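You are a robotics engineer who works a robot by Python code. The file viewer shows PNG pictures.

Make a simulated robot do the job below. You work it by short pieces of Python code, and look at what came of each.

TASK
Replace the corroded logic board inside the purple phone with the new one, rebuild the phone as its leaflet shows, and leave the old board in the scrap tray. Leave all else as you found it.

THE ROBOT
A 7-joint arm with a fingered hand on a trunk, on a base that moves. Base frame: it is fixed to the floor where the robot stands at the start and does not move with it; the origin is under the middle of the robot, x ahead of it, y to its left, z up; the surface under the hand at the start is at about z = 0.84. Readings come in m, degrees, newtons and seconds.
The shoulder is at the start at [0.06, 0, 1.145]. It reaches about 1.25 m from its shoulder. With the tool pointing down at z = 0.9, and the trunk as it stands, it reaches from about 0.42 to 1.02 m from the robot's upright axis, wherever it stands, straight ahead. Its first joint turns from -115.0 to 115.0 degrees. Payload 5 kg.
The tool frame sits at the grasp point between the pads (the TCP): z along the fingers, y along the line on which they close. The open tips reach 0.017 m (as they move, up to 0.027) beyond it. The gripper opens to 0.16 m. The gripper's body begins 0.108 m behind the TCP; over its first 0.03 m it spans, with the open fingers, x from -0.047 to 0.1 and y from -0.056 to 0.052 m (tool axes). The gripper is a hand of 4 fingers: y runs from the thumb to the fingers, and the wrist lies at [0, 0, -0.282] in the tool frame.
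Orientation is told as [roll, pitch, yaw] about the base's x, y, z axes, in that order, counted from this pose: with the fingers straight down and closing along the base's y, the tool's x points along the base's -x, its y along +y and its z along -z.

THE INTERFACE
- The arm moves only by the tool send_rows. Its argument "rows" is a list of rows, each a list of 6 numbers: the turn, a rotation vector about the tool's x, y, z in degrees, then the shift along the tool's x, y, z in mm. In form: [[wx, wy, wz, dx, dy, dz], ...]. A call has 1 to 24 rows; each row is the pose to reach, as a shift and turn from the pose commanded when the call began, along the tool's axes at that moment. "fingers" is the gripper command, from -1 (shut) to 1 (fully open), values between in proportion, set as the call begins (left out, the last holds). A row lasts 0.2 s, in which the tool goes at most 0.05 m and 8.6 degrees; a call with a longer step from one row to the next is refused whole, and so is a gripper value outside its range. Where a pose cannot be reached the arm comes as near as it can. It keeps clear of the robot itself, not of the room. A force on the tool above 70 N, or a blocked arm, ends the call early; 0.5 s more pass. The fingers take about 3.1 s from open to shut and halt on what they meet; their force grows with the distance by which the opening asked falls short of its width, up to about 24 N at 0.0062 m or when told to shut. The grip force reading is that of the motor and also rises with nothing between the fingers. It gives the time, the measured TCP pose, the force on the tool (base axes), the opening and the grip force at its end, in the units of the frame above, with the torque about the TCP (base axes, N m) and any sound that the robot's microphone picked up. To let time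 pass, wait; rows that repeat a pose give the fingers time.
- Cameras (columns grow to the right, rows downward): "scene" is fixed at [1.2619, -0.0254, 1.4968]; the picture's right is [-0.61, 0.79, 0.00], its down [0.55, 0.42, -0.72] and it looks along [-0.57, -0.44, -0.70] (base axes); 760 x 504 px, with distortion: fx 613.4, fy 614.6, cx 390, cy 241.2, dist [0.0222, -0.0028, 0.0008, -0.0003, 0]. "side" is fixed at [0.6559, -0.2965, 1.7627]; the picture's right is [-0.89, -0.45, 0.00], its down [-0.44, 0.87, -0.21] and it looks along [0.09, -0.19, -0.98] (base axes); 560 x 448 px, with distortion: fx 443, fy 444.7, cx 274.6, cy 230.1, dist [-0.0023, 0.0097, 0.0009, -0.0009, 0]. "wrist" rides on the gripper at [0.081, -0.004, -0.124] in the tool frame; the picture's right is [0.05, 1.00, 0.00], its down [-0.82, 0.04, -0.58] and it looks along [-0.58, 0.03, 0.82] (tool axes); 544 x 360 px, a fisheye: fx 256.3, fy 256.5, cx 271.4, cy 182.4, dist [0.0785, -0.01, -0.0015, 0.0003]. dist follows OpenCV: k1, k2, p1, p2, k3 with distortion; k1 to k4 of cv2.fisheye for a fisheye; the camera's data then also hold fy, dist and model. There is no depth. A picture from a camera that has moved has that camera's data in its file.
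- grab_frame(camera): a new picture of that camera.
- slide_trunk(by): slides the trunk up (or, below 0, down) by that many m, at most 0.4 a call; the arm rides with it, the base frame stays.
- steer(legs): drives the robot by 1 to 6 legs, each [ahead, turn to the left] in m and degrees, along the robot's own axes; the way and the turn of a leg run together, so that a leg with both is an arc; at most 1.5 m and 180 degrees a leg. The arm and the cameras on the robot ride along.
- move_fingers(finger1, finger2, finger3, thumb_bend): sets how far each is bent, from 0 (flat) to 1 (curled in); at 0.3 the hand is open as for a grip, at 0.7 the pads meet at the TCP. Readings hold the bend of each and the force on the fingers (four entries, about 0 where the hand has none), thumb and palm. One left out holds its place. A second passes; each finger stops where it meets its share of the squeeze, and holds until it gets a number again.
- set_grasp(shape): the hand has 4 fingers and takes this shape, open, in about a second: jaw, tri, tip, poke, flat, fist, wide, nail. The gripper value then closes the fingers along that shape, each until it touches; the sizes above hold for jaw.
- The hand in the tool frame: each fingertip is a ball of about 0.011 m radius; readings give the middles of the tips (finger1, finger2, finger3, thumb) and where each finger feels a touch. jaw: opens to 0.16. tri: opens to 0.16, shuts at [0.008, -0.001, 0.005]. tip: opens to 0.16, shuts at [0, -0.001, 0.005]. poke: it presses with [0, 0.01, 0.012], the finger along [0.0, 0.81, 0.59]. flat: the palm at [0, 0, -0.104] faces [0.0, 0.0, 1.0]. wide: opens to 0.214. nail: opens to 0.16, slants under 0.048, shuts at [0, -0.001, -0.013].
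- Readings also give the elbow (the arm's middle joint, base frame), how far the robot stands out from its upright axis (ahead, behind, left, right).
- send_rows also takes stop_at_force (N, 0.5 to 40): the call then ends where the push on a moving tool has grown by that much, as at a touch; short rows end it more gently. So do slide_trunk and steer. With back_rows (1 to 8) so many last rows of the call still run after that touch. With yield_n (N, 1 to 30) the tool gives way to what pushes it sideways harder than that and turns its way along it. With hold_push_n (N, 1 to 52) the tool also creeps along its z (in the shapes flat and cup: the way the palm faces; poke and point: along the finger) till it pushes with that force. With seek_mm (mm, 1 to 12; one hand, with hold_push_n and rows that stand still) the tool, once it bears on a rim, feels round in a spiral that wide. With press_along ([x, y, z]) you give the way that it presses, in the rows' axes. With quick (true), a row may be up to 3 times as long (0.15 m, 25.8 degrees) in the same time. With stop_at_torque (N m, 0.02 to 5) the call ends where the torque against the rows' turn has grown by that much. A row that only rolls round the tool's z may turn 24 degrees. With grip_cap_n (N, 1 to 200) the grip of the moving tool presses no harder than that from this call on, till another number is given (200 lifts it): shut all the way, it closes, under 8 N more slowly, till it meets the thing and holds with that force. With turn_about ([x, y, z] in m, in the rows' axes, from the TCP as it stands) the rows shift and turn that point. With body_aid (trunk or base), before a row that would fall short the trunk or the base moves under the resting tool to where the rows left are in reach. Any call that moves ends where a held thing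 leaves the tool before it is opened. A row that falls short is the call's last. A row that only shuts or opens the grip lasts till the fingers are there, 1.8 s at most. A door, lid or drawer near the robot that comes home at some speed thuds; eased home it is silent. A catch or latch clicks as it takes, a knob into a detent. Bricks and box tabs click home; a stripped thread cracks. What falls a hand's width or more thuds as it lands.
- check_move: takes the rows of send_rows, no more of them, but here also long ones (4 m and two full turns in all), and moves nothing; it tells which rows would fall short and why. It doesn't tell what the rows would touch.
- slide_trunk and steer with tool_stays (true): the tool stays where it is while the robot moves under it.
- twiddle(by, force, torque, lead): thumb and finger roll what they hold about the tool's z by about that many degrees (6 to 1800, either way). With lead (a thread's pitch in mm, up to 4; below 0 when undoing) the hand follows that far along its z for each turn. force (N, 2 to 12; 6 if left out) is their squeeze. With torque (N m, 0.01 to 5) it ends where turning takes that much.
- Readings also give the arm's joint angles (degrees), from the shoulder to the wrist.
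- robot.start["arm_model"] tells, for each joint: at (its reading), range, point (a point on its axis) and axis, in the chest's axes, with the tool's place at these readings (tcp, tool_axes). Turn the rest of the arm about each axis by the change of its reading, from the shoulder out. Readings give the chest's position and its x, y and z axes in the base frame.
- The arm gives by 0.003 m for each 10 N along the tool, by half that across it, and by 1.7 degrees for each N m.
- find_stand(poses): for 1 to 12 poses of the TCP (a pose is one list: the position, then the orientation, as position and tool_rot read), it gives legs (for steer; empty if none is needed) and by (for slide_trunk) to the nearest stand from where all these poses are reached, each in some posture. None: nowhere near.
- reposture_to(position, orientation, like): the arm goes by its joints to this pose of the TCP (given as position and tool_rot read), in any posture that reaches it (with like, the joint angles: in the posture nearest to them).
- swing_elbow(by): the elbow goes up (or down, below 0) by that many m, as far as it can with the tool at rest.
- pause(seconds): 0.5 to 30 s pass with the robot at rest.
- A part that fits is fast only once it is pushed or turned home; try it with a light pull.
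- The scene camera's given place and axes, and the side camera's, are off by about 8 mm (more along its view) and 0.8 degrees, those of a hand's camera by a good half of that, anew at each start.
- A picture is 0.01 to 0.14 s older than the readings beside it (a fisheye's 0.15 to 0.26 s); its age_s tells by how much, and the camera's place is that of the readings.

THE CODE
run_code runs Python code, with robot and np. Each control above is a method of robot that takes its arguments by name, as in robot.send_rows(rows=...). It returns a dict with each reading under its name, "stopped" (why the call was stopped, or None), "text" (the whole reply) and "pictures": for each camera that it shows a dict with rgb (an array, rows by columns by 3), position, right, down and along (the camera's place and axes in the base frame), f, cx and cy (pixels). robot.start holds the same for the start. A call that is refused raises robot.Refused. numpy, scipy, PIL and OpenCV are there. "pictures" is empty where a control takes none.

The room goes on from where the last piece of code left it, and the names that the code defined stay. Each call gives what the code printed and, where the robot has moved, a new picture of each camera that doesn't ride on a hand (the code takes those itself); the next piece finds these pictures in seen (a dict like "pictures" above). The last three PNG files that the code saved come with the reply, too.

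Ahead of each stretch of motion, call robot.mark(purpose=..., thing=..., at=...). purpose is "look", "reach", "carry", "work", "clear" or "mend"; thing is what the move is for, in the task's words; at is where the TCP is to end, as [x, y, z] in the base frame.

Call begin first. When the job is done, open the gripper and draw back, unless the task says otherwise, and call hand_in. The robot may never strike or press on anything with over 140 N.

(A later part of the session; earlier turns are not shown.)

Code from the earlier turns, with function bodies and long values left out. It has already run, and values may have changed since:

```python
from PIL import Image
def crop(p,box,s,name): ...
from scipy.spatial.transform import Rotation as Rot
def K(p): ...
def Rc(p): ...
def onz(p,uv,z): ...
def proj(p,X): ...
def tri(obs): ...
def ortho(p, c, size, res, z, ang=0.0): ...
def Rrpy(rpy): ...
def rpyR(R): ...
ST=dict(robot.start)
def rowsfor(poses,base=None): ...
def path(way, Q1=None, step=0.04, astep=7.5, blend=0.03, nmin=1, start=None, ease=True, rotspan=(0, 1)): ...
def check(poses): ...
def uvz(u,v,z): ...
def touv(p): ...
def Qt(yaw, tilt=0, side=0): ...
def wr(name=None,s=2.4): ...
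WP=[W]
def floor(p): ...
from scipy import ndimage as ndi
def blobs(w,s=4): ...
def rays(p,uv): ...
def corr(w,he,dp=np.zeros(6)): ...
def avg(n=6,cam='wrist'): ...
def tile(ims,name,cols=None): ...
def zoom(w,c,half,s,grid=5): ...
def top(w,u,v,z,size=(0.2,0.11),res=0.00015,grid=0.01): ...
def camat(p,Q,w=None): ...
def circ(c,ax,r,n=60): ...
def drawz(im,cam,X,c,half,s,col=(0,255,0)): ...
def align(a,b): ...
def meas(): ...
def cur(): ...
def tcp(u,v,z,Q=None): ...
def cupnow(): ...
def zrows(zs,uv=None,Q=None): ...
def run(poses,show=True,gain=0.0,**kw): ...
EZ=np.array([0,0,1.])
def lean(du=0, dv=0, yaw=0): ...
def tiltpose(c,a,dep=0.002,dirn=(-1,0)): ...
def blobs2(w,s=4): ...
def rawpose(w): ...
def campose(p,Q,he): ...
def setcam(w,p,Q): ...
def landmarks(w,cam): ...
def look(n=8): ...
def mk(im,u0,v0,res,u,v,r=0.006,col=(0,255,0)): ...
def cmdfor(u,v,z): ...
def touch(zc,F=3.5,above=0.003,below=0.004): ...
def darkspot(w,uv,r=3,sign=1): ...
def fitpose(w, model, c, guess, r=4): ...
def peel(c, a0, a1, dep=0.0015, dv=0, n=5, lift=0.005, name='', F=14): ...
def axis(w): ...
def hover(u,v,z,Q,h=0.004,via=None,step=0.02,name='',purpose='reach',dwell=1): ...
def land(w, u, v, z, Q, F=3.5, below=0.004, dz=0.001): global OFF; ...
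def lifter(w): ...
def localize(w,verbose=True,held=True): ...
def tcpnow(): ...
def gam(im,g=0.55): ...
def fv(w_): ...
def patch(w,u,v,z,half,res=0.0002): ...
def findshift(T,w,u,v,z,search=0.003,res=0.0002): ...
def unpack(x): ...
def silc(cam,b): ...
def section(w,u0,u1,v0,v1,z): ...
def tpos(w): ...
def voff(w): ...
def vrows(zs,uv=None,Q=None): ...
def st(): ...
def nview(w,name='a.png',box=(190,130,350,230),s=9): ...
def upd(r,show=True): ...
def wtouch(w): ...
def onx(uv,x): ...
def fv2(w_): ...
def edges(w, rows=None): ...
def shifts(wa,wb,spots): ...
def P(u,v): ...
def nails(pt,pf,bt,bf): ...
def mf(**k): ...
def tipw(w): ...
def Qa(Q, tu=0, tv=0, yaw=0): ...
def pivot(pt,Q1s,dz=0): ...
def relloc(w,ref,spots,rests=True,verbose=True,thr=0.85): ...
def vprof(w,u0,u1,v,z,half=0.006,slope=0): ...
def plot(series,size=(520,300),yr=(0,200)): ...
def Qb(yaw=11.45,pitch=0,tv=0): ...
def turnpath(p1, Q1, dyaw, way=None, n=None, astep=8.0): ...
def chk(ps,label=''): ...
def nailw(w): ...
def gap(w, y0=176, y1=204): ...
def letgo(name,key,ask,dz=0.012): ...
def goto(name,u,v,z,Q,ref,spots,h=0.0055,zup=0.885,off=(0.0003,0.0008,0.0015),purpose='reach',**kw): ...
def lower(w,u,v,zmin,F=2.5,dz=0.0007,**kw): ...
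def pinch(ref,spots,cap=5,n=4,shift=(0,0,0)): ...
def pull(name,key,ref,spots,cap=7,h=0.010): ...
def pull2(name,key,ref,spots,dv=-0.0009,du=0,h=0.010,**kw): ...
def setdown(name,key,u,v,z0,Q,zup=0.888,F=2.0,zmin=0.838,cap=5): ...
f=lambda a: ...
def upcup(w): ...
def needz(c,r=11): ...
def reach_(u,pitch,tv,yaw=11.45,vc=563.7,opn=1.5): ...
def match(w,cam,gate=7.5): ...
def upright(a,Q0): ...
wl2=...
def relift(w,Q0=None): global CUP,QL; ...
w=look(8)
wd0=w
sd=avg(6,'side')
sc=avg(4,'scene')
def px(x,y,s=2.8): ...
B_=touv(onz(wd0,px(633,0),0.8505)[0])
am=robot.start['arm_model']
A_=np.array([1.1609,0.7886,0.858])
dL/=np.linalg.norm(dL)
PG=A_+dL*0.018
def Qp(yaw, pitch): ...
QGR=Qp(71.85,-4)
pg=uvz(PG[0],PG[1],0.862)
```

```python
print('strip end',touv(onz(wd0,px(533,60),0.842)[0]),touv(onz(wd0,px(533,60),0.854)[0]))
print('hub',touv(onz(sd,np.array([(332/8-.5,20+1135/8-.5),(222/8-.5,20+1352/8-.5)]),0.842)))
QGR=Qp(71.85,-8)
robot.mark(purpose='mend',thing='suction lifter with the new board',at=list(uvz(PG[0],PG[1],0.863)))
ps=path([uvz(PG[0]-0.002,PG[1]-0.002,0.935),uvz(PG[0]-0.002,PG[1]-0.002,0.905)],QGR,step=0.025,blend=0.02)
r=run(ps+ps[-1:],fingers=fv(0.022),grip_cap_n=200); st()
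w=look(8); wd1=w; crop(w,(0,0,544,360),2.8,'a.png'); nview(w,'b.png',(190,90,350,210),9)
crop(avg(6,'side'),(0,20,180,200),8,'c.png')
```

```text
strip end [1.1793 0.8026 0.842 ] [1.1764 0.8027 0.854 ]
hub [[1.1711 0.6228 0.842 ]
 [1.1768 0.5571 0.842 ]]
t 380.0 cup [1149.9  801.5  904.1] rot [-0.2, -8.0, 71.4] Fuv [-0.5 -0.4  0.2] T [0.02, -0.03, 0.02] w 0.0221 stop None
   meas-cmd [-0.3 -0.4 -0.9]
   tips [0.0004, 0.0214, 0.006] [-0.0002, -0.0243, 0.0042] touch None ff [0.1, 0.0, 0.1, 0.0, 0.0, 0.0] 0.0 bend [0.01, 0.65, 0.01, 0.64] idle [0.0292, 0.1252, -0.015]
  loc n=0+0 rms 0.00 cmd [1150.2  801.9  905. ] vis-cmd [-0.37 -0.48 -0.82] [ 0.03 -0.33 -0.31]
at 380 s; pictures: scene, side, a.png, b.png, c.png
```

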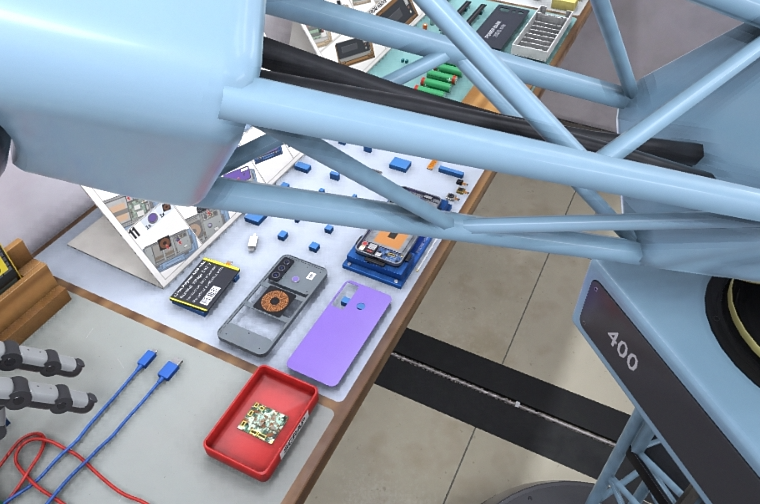

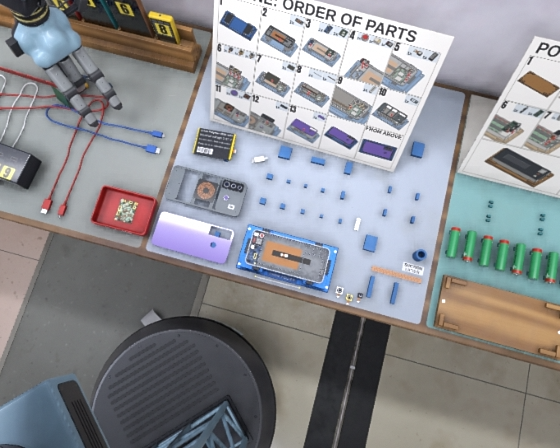

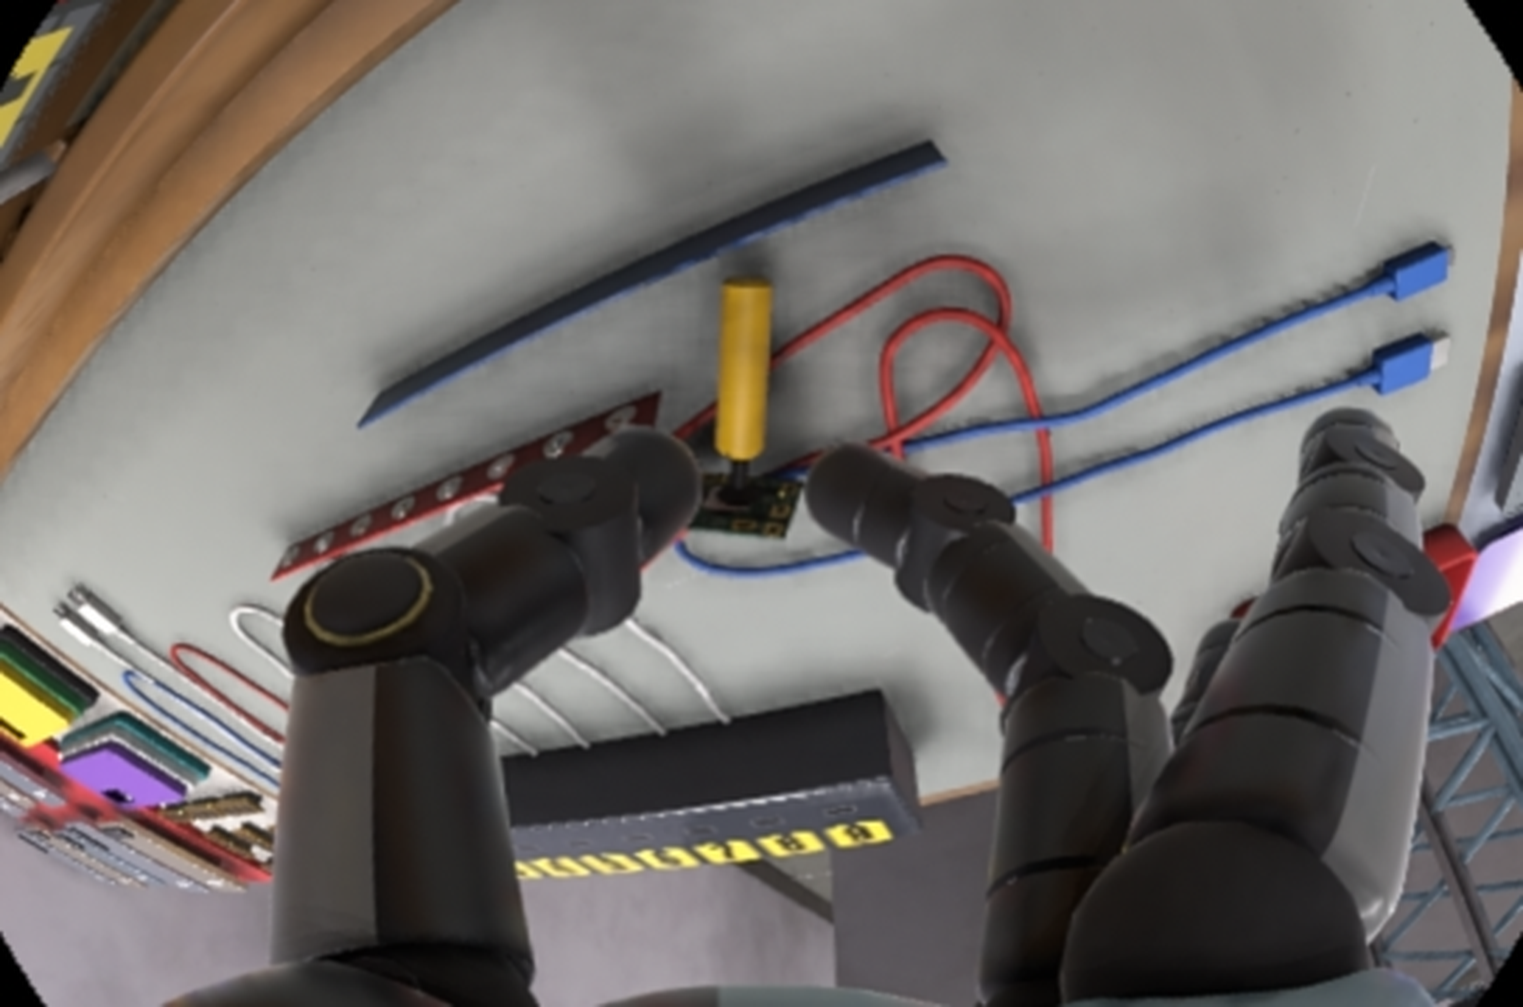

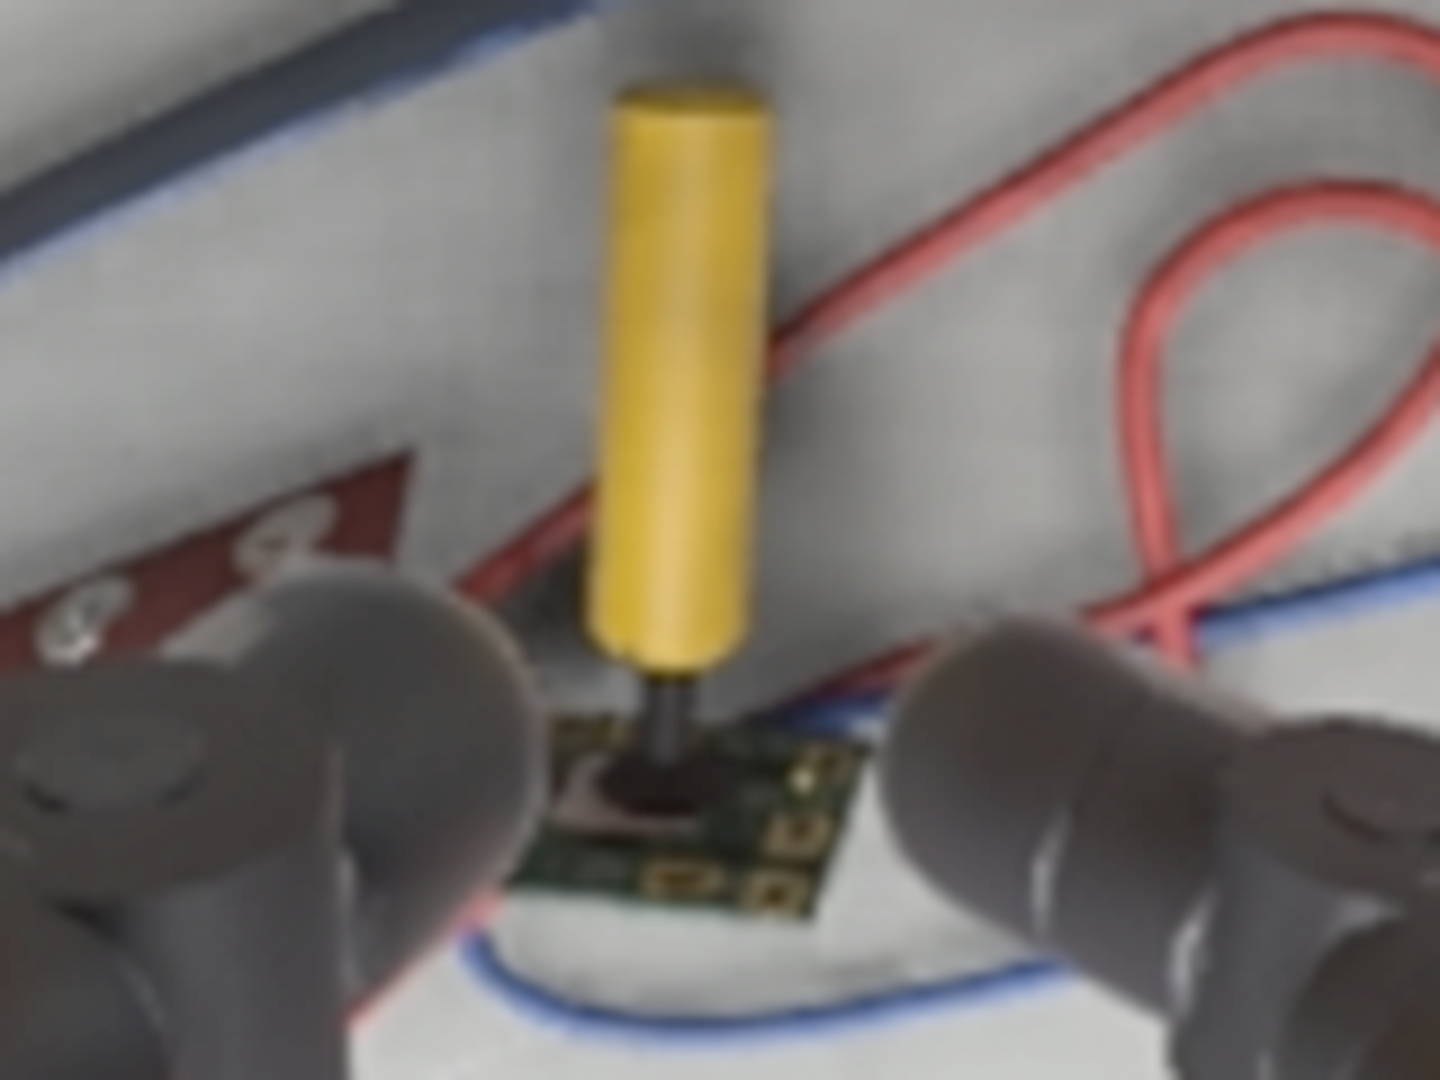

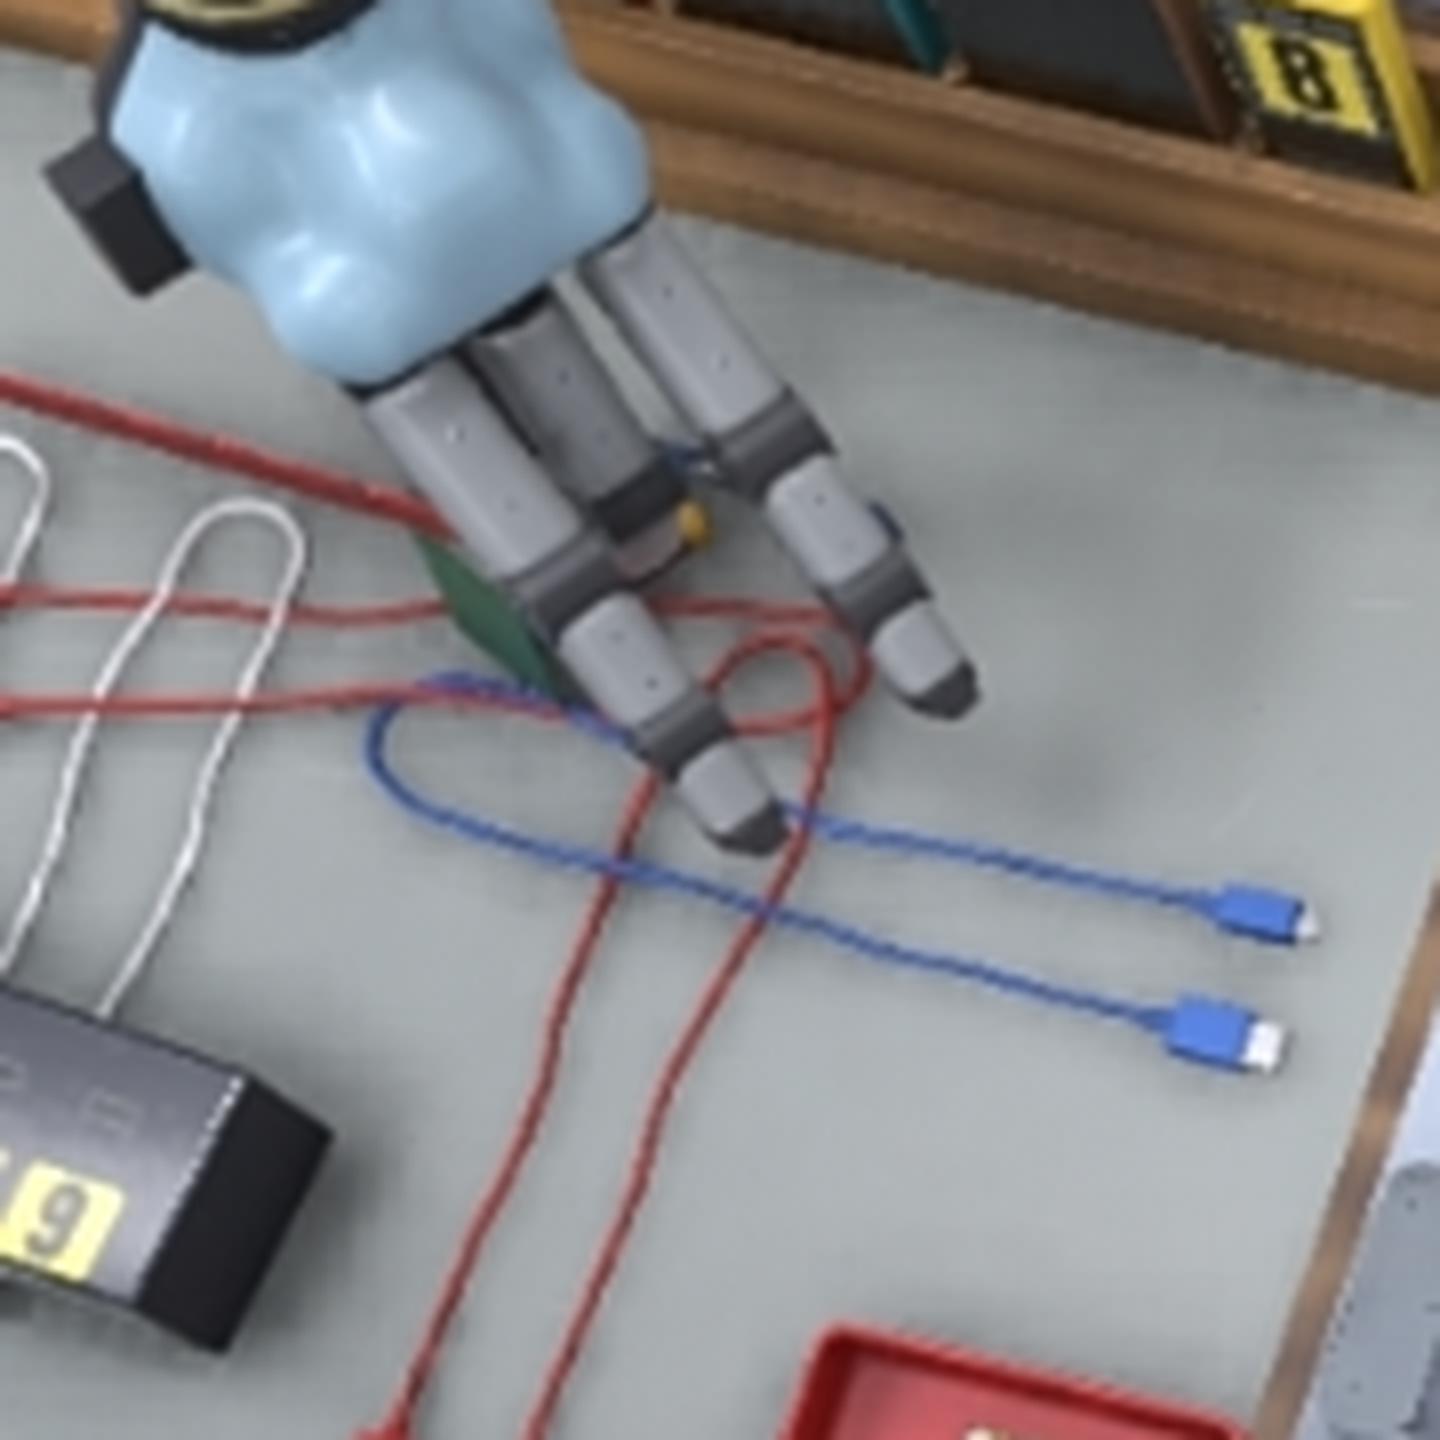

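```python
def p9(x,y): return (190+x/9-.5,90+y/9-.5)
print('strip foot',touv(onz(wd1,p9(418,448),0.842)[0]),'far foot/top',touv(onz(wd1,px(283,552),0.842)[0]),touv(onz(wd1,px(273,580),0.858)[0]))
print('blue strip',touv(onz(wd1,np.array([px(932,140),px(385,390)]),0.842)))
X,e=tri([(wd0,(140+815/12-.5,455/12-.5)),(wd1,p9(668,635))]); print('handle bottom',touv(X),e)
for z in (0.856,0.858): print(touv(onz(wd1,p9(668,635),z)[0]))
print('handle top',touv(onz(wd1,p9(693,100),0.8485)[0]))
print('board top edge',touv(onz(wd1,np.array([p9(812,918),p9(505,888)]),0.879)),'bottom corner',touv(onz(wd1,p9(872,742),0.842)))
print(tpos(wd1))
# cables near the planned standing place
Image.fromarray(top(wd0,1.05,0.75,0.843,size=(0.32,0.22),res=0.00022,grid=0.02)).save('a.png')
```

```text
strip foot [1.1812 0.801  0.842 ] far foot/top [1.3631 0.8104 0.842 ] [1.359  0.8093 0.858 ]
blue strip [[1.0858 0.8357 0.842 ]
 [1.2592 0.8431 0.842 ]]
handle bottom [1.1607 0.7875 0.8655] [array([-0.8, -0.2]), array([ 1. , -0.2])]
[1.1653 0.7812 0.856 ]
[1.1645 0.7825 0.858 ]
handle top [1.1415 0.8229 0.8485]
board top edge [[1.1593 0.7645 0.879 ]
 [1.181  0.779  0.879 ]] bottom corner [[1.1588 0.7506 0.842 ]]
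[1.1498 0.8014 0.9042]
at 380 s; pictures: a.png
```

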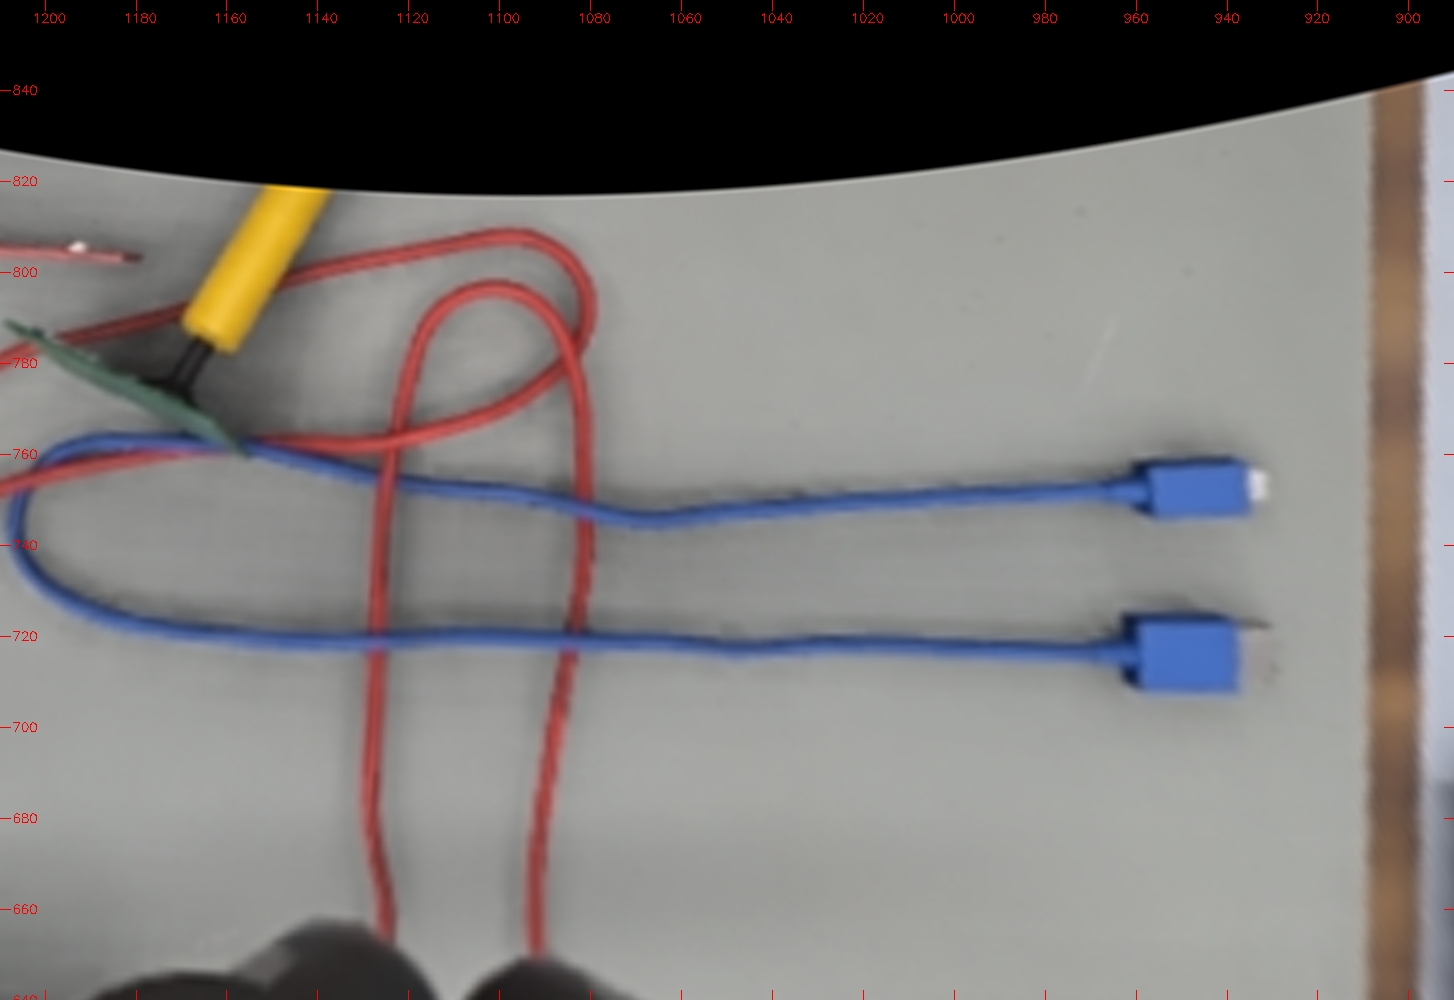

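```python
def p12(x,y): return (140+x/12-.5,y/12-.5)
for nm,a,b in [('top right',p12(850,680),p9(812,918)),('bottom right',p12(958,768),p9(872,742)),('cup',p12(735,610),p9(662,785)),('stem top',p12(808,460),p9(668,660)),('strip foot',p12(608,245),p9(418,448)),('red loop',px(788,22),px(945,258)),('blue plug',px(1165,205),px(1415,272))]:
    X,e=tri([(wd0,a),(wd1,b)]); print(nm,(touv(X)*1000).round(1),e)
# the handle's width in the picture gives its distance too
g=wd1['rgb'].astype(float); yl=g[...,0]-g[...,2]
for row in (104,110,120,130,140,150,157):
    xs=np.arange(248,286,0.05); pr=ndi.map_coordinates(yl,[np.full_like(xs,row),xs],order=3); k=np.nonzero(pr>0.42*np.percentile(pr,85))[0]
    d=rays(wd1,np.array([(xs[k[0]],row),(xs[k[-1]],row)])); a=np.arccos(d[0]@d[1]); m=(d[0]+d[1]); m/=np.linalg.norm(m)
    print(row,round(xs[k[0]],1),round(xs[k[-1]],1),'ang',round(a,4),(touv(wd1['position']+m*0.0065/np.sin(a/2))*1000).round(1))
w_=wl2; g=w_['rgb'].astype(float); yl=g[...,0]-g[...,2]
for row in (135,145,155):
    xs=np.arange(248,286,0.05); pr=ndi.map_coordinates(yl,[np.full_like(xs,row),xs],order=3); k=np.nonzero(pr>0.42*np.percentile(pr,85))[0]
    d=rays(w_,np.array([(xs[k[0]],row),(xs[k[-1]],row)])); a=np.arccos(d[0]@d[1]); m=(d[0]+d[1]); m/=np.linalg.norm(m)
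    print('ref',row,round(a,4),(touv(w_['position']+m*0.0065/np.sin(a/2))*1000).round(1))
```

```text
top right [1154.8  774.3  889.7] [array([0., 0.]), array([-0.,  0.])]
bottom right [1153.6  762.1  856.4] [array([-0.5, -0.1]), array([ 0.5, -0.1])]
cup [1166.4  777.6  871.6] [array([-0.8, -0.2]), array([ 0.9, -0.2])]
stem top [1160.6  787.4  868.8] [array([-0.8, -0.2]), array([ 1. , -0.2])]
strip foot [1178.1  803.7  847.7] [array([-0.6, -0.2]), array([ 0.7, -0.1])]
red loop [1094.9  809.6  850.9] [array([1.4, 0.1]), array([-1.8,  0.5])]
blue plug [954.4 754.5 850.3] [array([-0.5,  0. ]), array([ 0.6, -0.2])]
104 257.4 275.2 ang 0.0677 [1143.9  818.9  844.2]
110 257.2 275.0 ang 0.0679 [1145.6  815.6  846.7]
120 256.8 274.5 ang 0.0681 [1148.7  810.2  850.6]
130 256.5 274.9 ang 0.0711 [1149.4  808.1  861.1]
140 256.1 273.3 ang 0.0666 [1156.   797.3  854.9]
150 255.4 272.6 ang 0.067 [1158.9  792.5  860.2]
157 255.0 272.4 ang 0.0677 [1160.4  789.8  864.9]
ref 135 0.0658 [823.4 764.  885.4]
ref 145 0.0702 [822.6 762.8 900. ]
ref 155 0.0714 [821.6 758.  906. ]
at 380 s; pictures: none, as the robot has not moved
```

```python
PG=np.array([1.1532,0.8022,0.854]); pT=uvz(*PG)-QGR@np.array([0,-0.0015,0.005]); g=touv(pT)-voff(wd1); print(g)
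ps=path([uvz(g[0],g[1],0.872)],QGR,step=0.012,nmin=3)
r=run(ps+ps[-1:],fingers=fv(0.0185)); st()
w=look(8); wd2=w; nview(w,'b.png',(190,90,350,210),9)
print('handle top',touv(onz(w,p9(693,100),0.8485)[0]))
```

```text
[1.1519 0.8025 0.8598]
t 381.5 cup [1151.7  803.7  872.4] rot [-0.2, -8.0, 71.5] Fuv [-1.1  0.5 -0.7] T [0.01, 0.0, -0.03] w 0.018 stop None
   meas-cmd [-0.3  1.2  0.4]
   tips [0.0005, 0.0202, 0.0051] [-0.0005, -0.0221, 0.0037] touch None ff [0.1, 0.1, 0.0, 0.1, 0.0, 0.0] 0.0 bend [0.06, 0.65, 0.01, 0.65] idle [0.03, 0.1181, -0.0092]
  loc n=0+0 rms 0.00 cmd [1151.9  802.5  872. ] vis-cmd [-2.57 -0.38  0.41] [ 0.06 -0.28 -0.28]
handle top [1.1333 0.8365 0.8485]
at 381 s; pictures: scene, side, b.png
```

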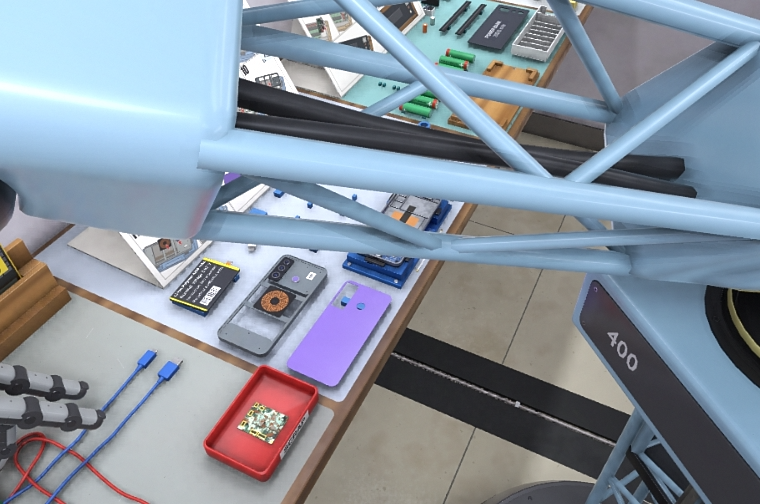

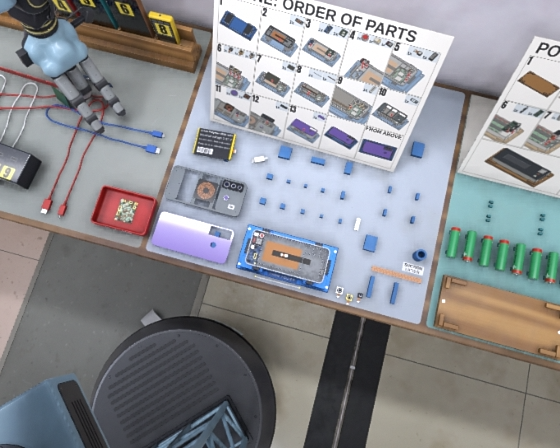

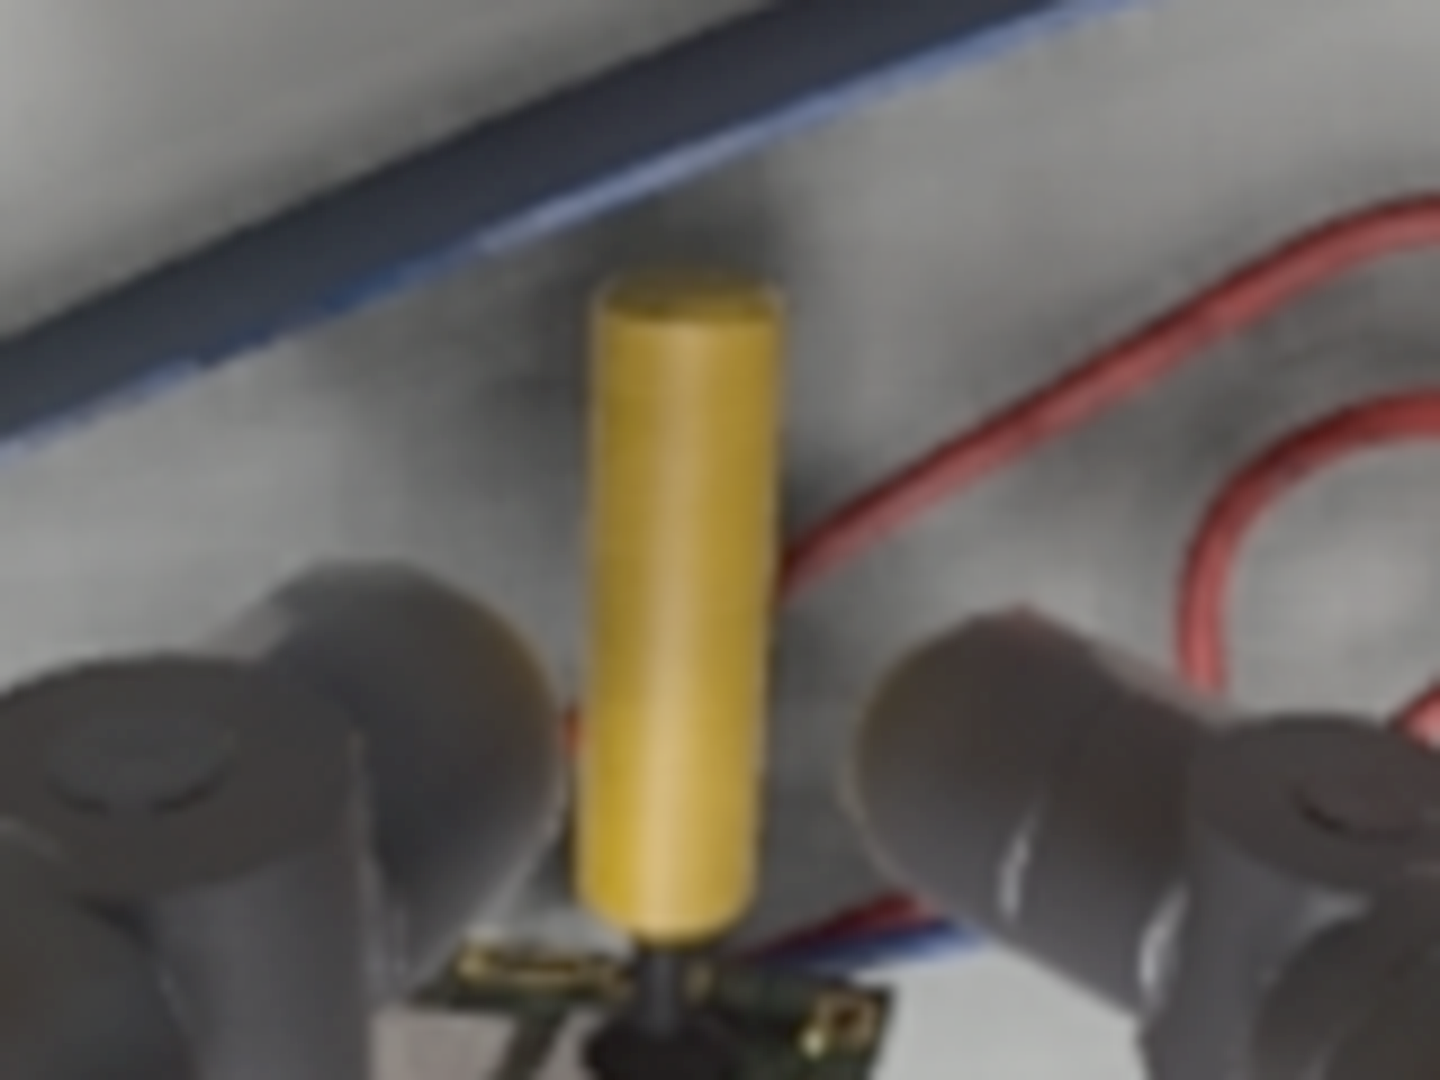

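```python
p,Q=wd2['vis']
for nm,q,z in [('top',p9(688,297),0.8474),('bottom',p9(665,895),0.860)]:
    X=onz(wd2,q,z)[0]; print(nm,touv(X),(Q.T@(X-p)*1000).round(1))
c=touv(cur()[0]+QGR@np.array([0,-0.0016,0]))
r=run(vrows(np.arange(0.870,0.856,-0.0012),c[:2],QGR),stop_at_force=2.5); st()
w=look(8); wd3=w; tipw(w); nview(w,'b.png',(190,90,350,210),9)
```

```text
top [1.1406 0.8231 0.8474] [25.8 -2.7 21.6]
bottom [1.1624 0.7841 0.86  ] [-20.2  -2.2  15.4]
t 384.2 cup [1152.5  804.2  860.5] rot [-0.2, -8.0, 71.5] Fuv [0.4 0.5 0.3] T [0.01, -0.03, 0.01] w 0.0184 stop stopped in row 11: the force on the tool changed by as much as was asked; the commanded pose now lies on the row's line, as far along as the tool got
   >> stopped in row 11: the force on the tool changed by as much as was asked; the commanded pose now lies on the row's line, as far along as the tool got
   tips [0.0005, 0.0202, 0.0051] [-0.0005, -0.0221, 0.0037] touch None ff [0.0, 0.1, 0.0, 0.0, 0.0, 0.0] 0.1 bend [0.03, 0.65, 0.01, 0.65] idle [0.0305, 0.1222, -0.0125]
  loc n=0+0 rms 0.00 cmd [1153.3  803.3  860.5] vis-cmd [-0.78 -0.12 -1.55] [-0.03 -0.25 -0.34]
    ball centres: finger [1135.2  793.   853.7] thumb [1172.2  813.4  855.5]
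at 384 s; pictures: scene, side, b.png
```

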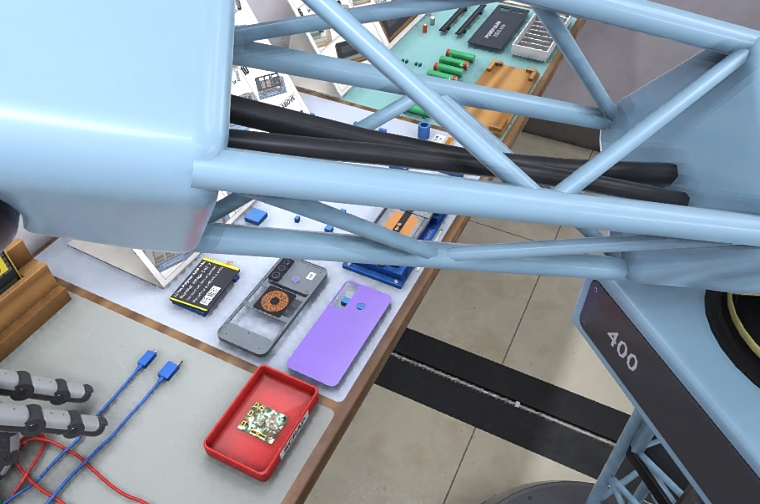

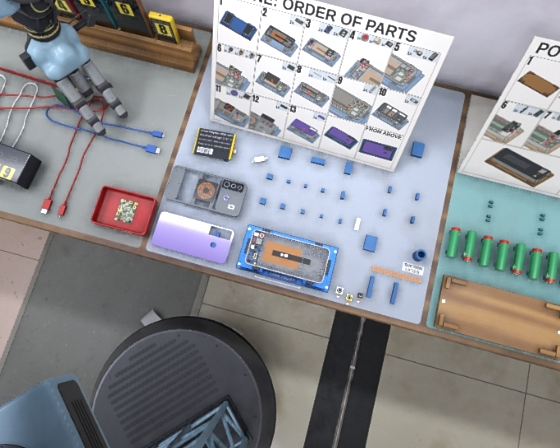

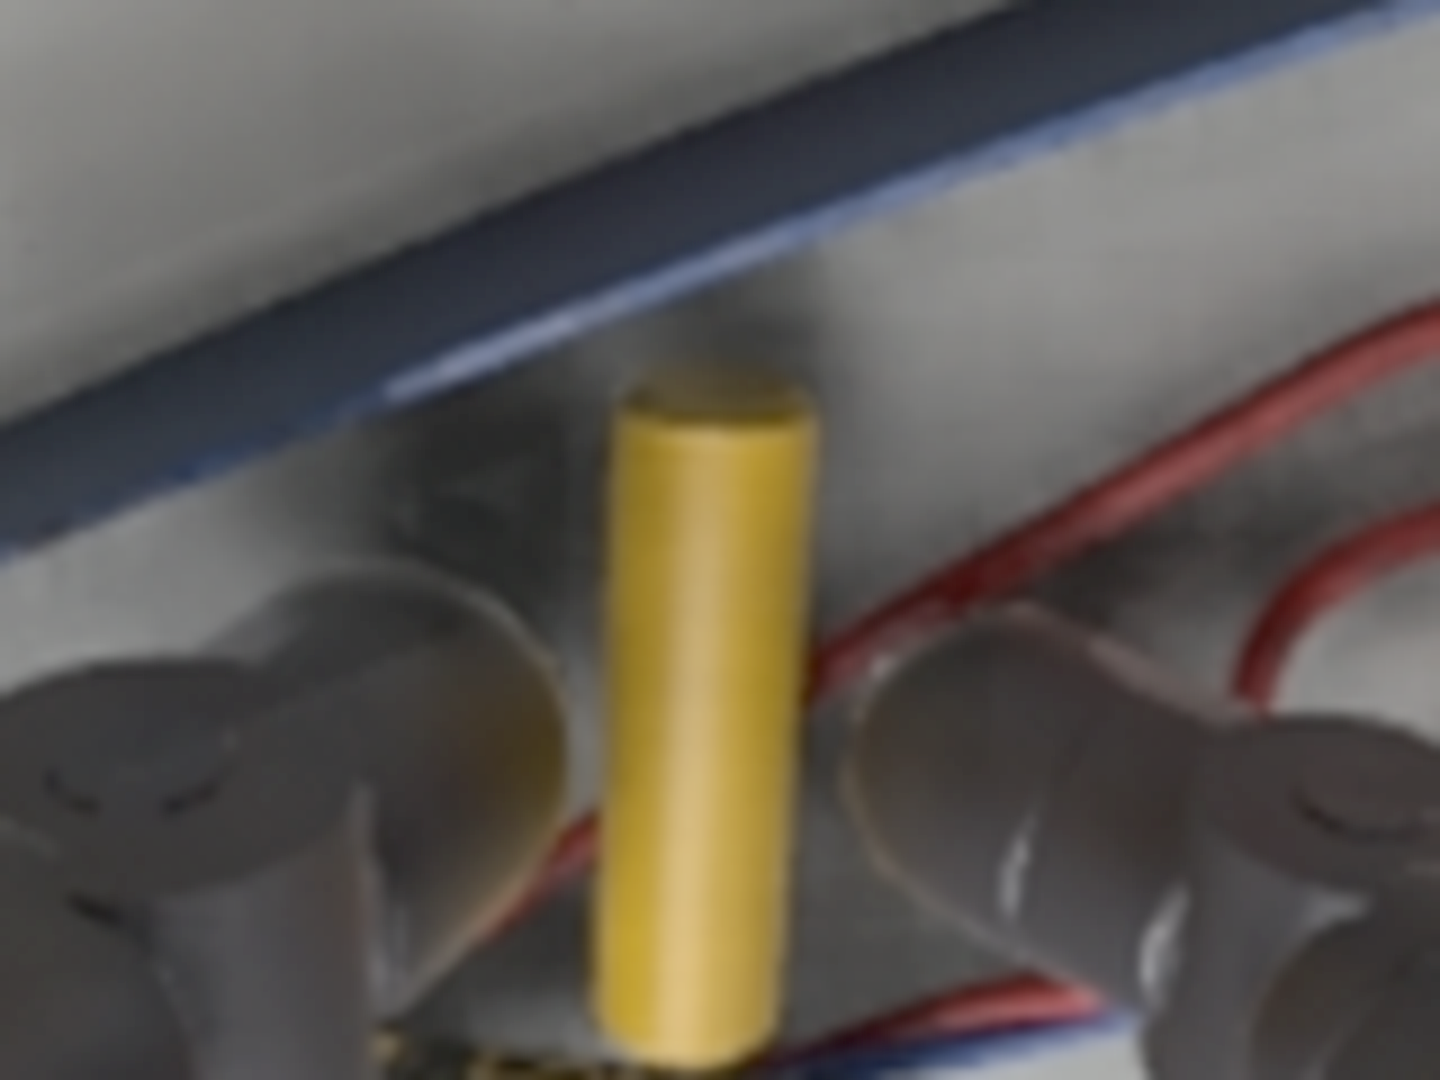

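```python
c=tcpnow()
r=run(vrows([c[2]+0.0003]*3),fingers=-1,grip_cap_n=13); st()
w=look(8); wd4=w; tipw(w); nview(w,'b.png',(190,90,350,220),9)
```

```text
t 385.9 cup [1152.6  804.2  860.5] rot [-0.2, -8.0, 71.5] Fuv [-0.5 -0.1 -0.4] T [-0.01, 0.0, -0.02] w 0.008 stop None
   >> mean force: [-0.01, 0.17, -0.04]
   meas-cmd [-0.7  0.9 -0.3]
   tips [0.0003, 0.0137, 0.0059] [-0.0001, -0.017, 0.0038] touch [None, [-0.0008, 0.006, 0.007], None, [0.0008, -0.0074, 0.0058]] ff [0.0, 11.8, 0.0, 0.1, 11.8, 0.0] 12.7 bend [0.21, 0.69, 0.16, 0.68] idle [0.0301, 0.1015, 0.0008]
  loc n=0+0 rms 0.00 cmd [1153.3  803.3  860.8] vis-cmd [-0.73 -0.03 -1.94] [-0.02 -0.23 -0.34]
    ball centres: finger [1141.   796.   852.9] thumb [1167.6  811.2  855.2]
    contact [1148.3  798.8  852. ]
    contact [1159.  807.  853.]
at 386 s; pictures: scene, side, b.png
```

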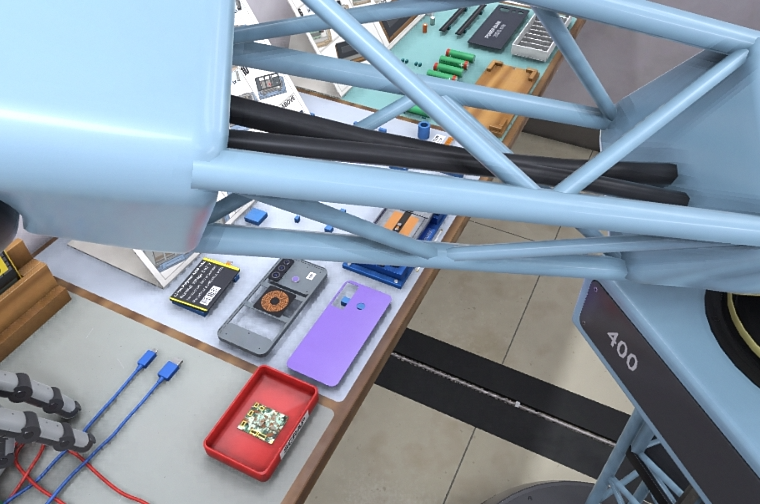

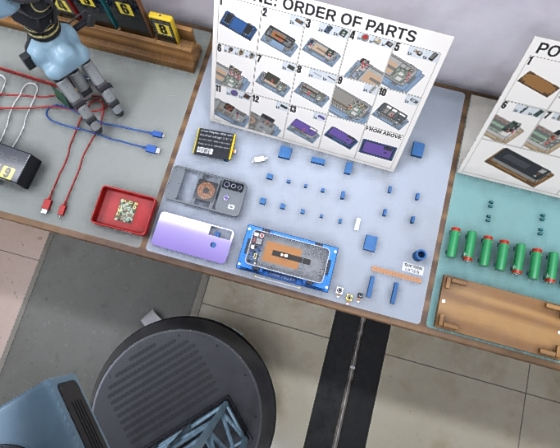

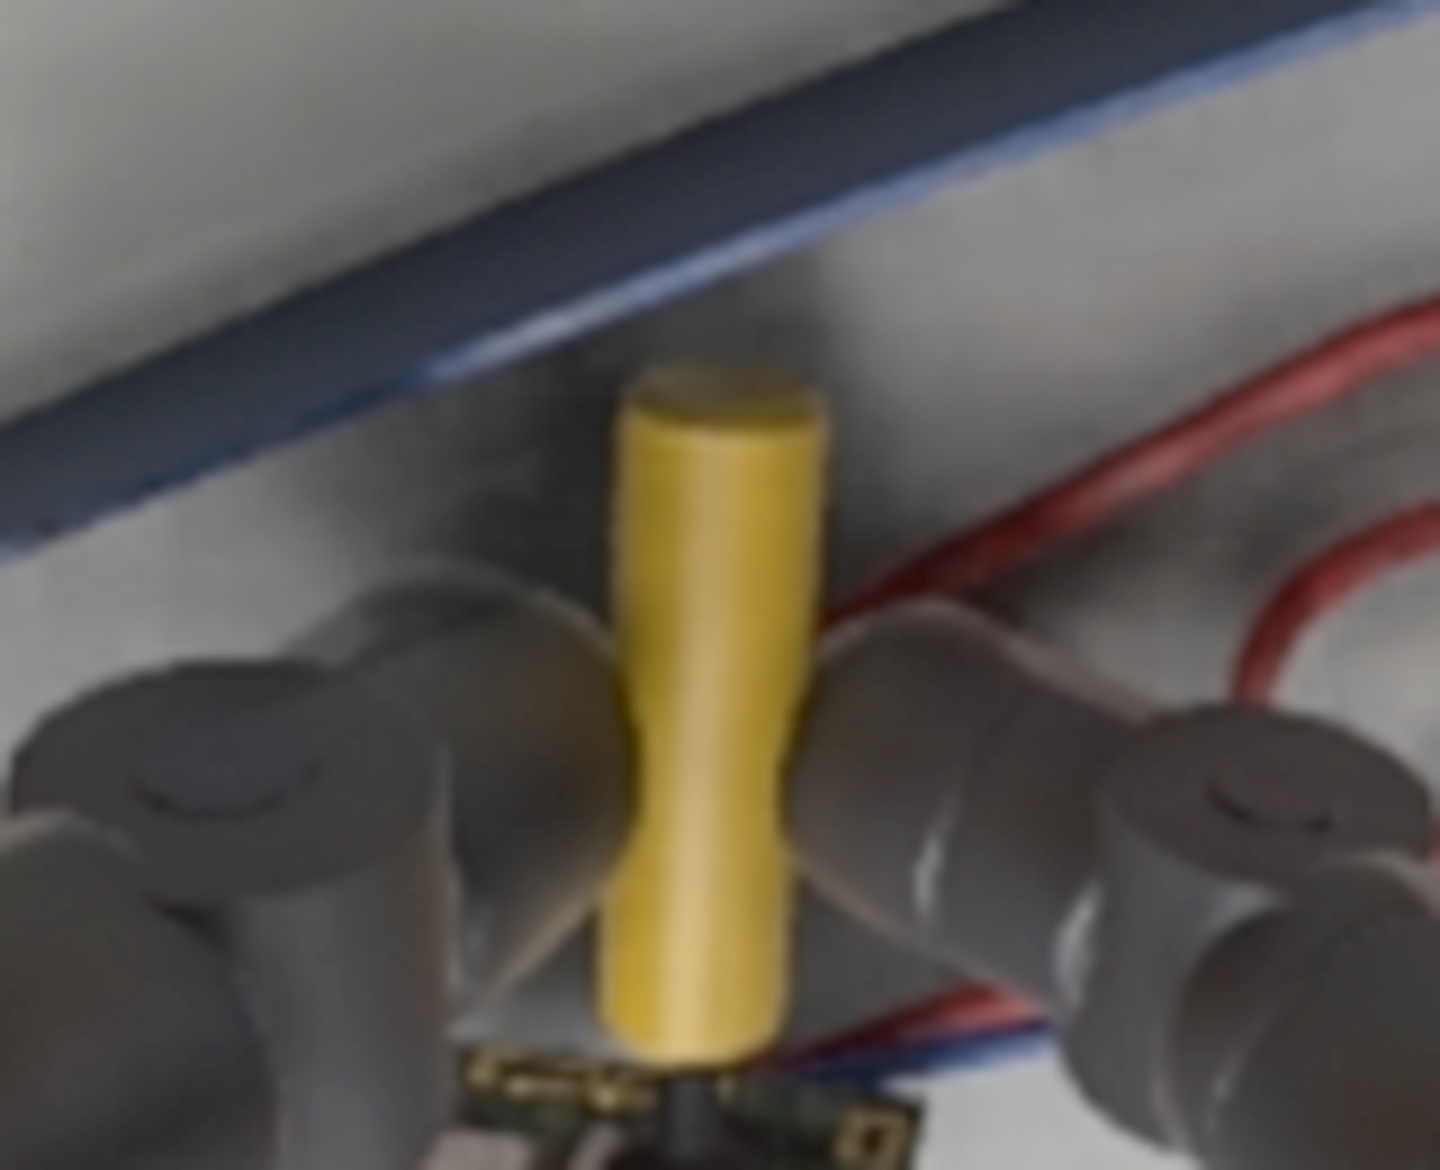

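```python
c=tcpnow(); p0=uvz(c[0],c[1],0.893); pE=uvz(1.040,0.797,0.897); YE,PE=108,74
ps=vrows([c[2]+0.003,c[2]+0.010,c[2]+0.021])
n=15
for t in np.arange(1,n+1)/n:
    f=t-0.25*np.sin(2*np.pi*t)/(2*np.pi)
    ps.append(((1-f)*p0+f*pE+EZ*0.008*np.sin(np.pi*f),Qp(71.85+(YE-71.85)*f,-8+(PE+8)*f)))
QU=ps[-1][1]; ps.append(ps[-1])
r=chk(ps+[(pE-EZ*0.02,QU)]); print(r['text'][:600])
if 'every row' in r['text']:
    robot.mark(purpose='mend',thing='suction lifter with the new board',at=list(pE-EZ*0.015))
    run(ps); st(); print(ST['elbow'],ST['joint angles'])
    w=look(8); wd5=w; crop(w,(0,0,544,360),2.8,'a.png')
    crop(avg(4,'side'),(0,40,220,260),6,'c.png')
```

```text
every row is in reach
every row is in reach
fingertips at the last pose, as now bent (base frame): [[1.082, -0.614, 0.905], [1.165, -0.584, 0.874], [1.071, -0.598, 0.847], [1.194, -0.573, 0.875]]
t 390.4 cup [1038.9  794.2  895.5] rot [-0.3, 74.0, 107.5] Fuv [ 0.4  0.1 -0.5] T [0.01, -0.02, 0.02] w 0.0075 stop None
   meas-cmd [-1.1 -2.8 -1.5]
   tips [-0.0006, 0.0135, 0.0063] [0.0003, -0.0158, 0.0037] touch [None, [0.0003, 0.0063, 0.007], None, [0.0002, -0.0072, 0.0056]] ff [0.0, 11.3, 0.0, 0.1, 11.3, 0.0] 12.6 bend [0.27, 0.69, 0.27, 0.68] idle [0.0306, 0.0931, 0.005]
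[1.178, -0.296, 1.4297] [15.6, 66.0, -9.9, 124.4, 16.4, -80.8, 101.9]
  loc n=0+0 rms 0.00 cmd [1040.  797.  897.] vis-cmd [-2.42 -0.64 -1.44] [ 0.1   0.06 -0.24]
at 390 s; pictures: scene, side, a.png, c.png
```

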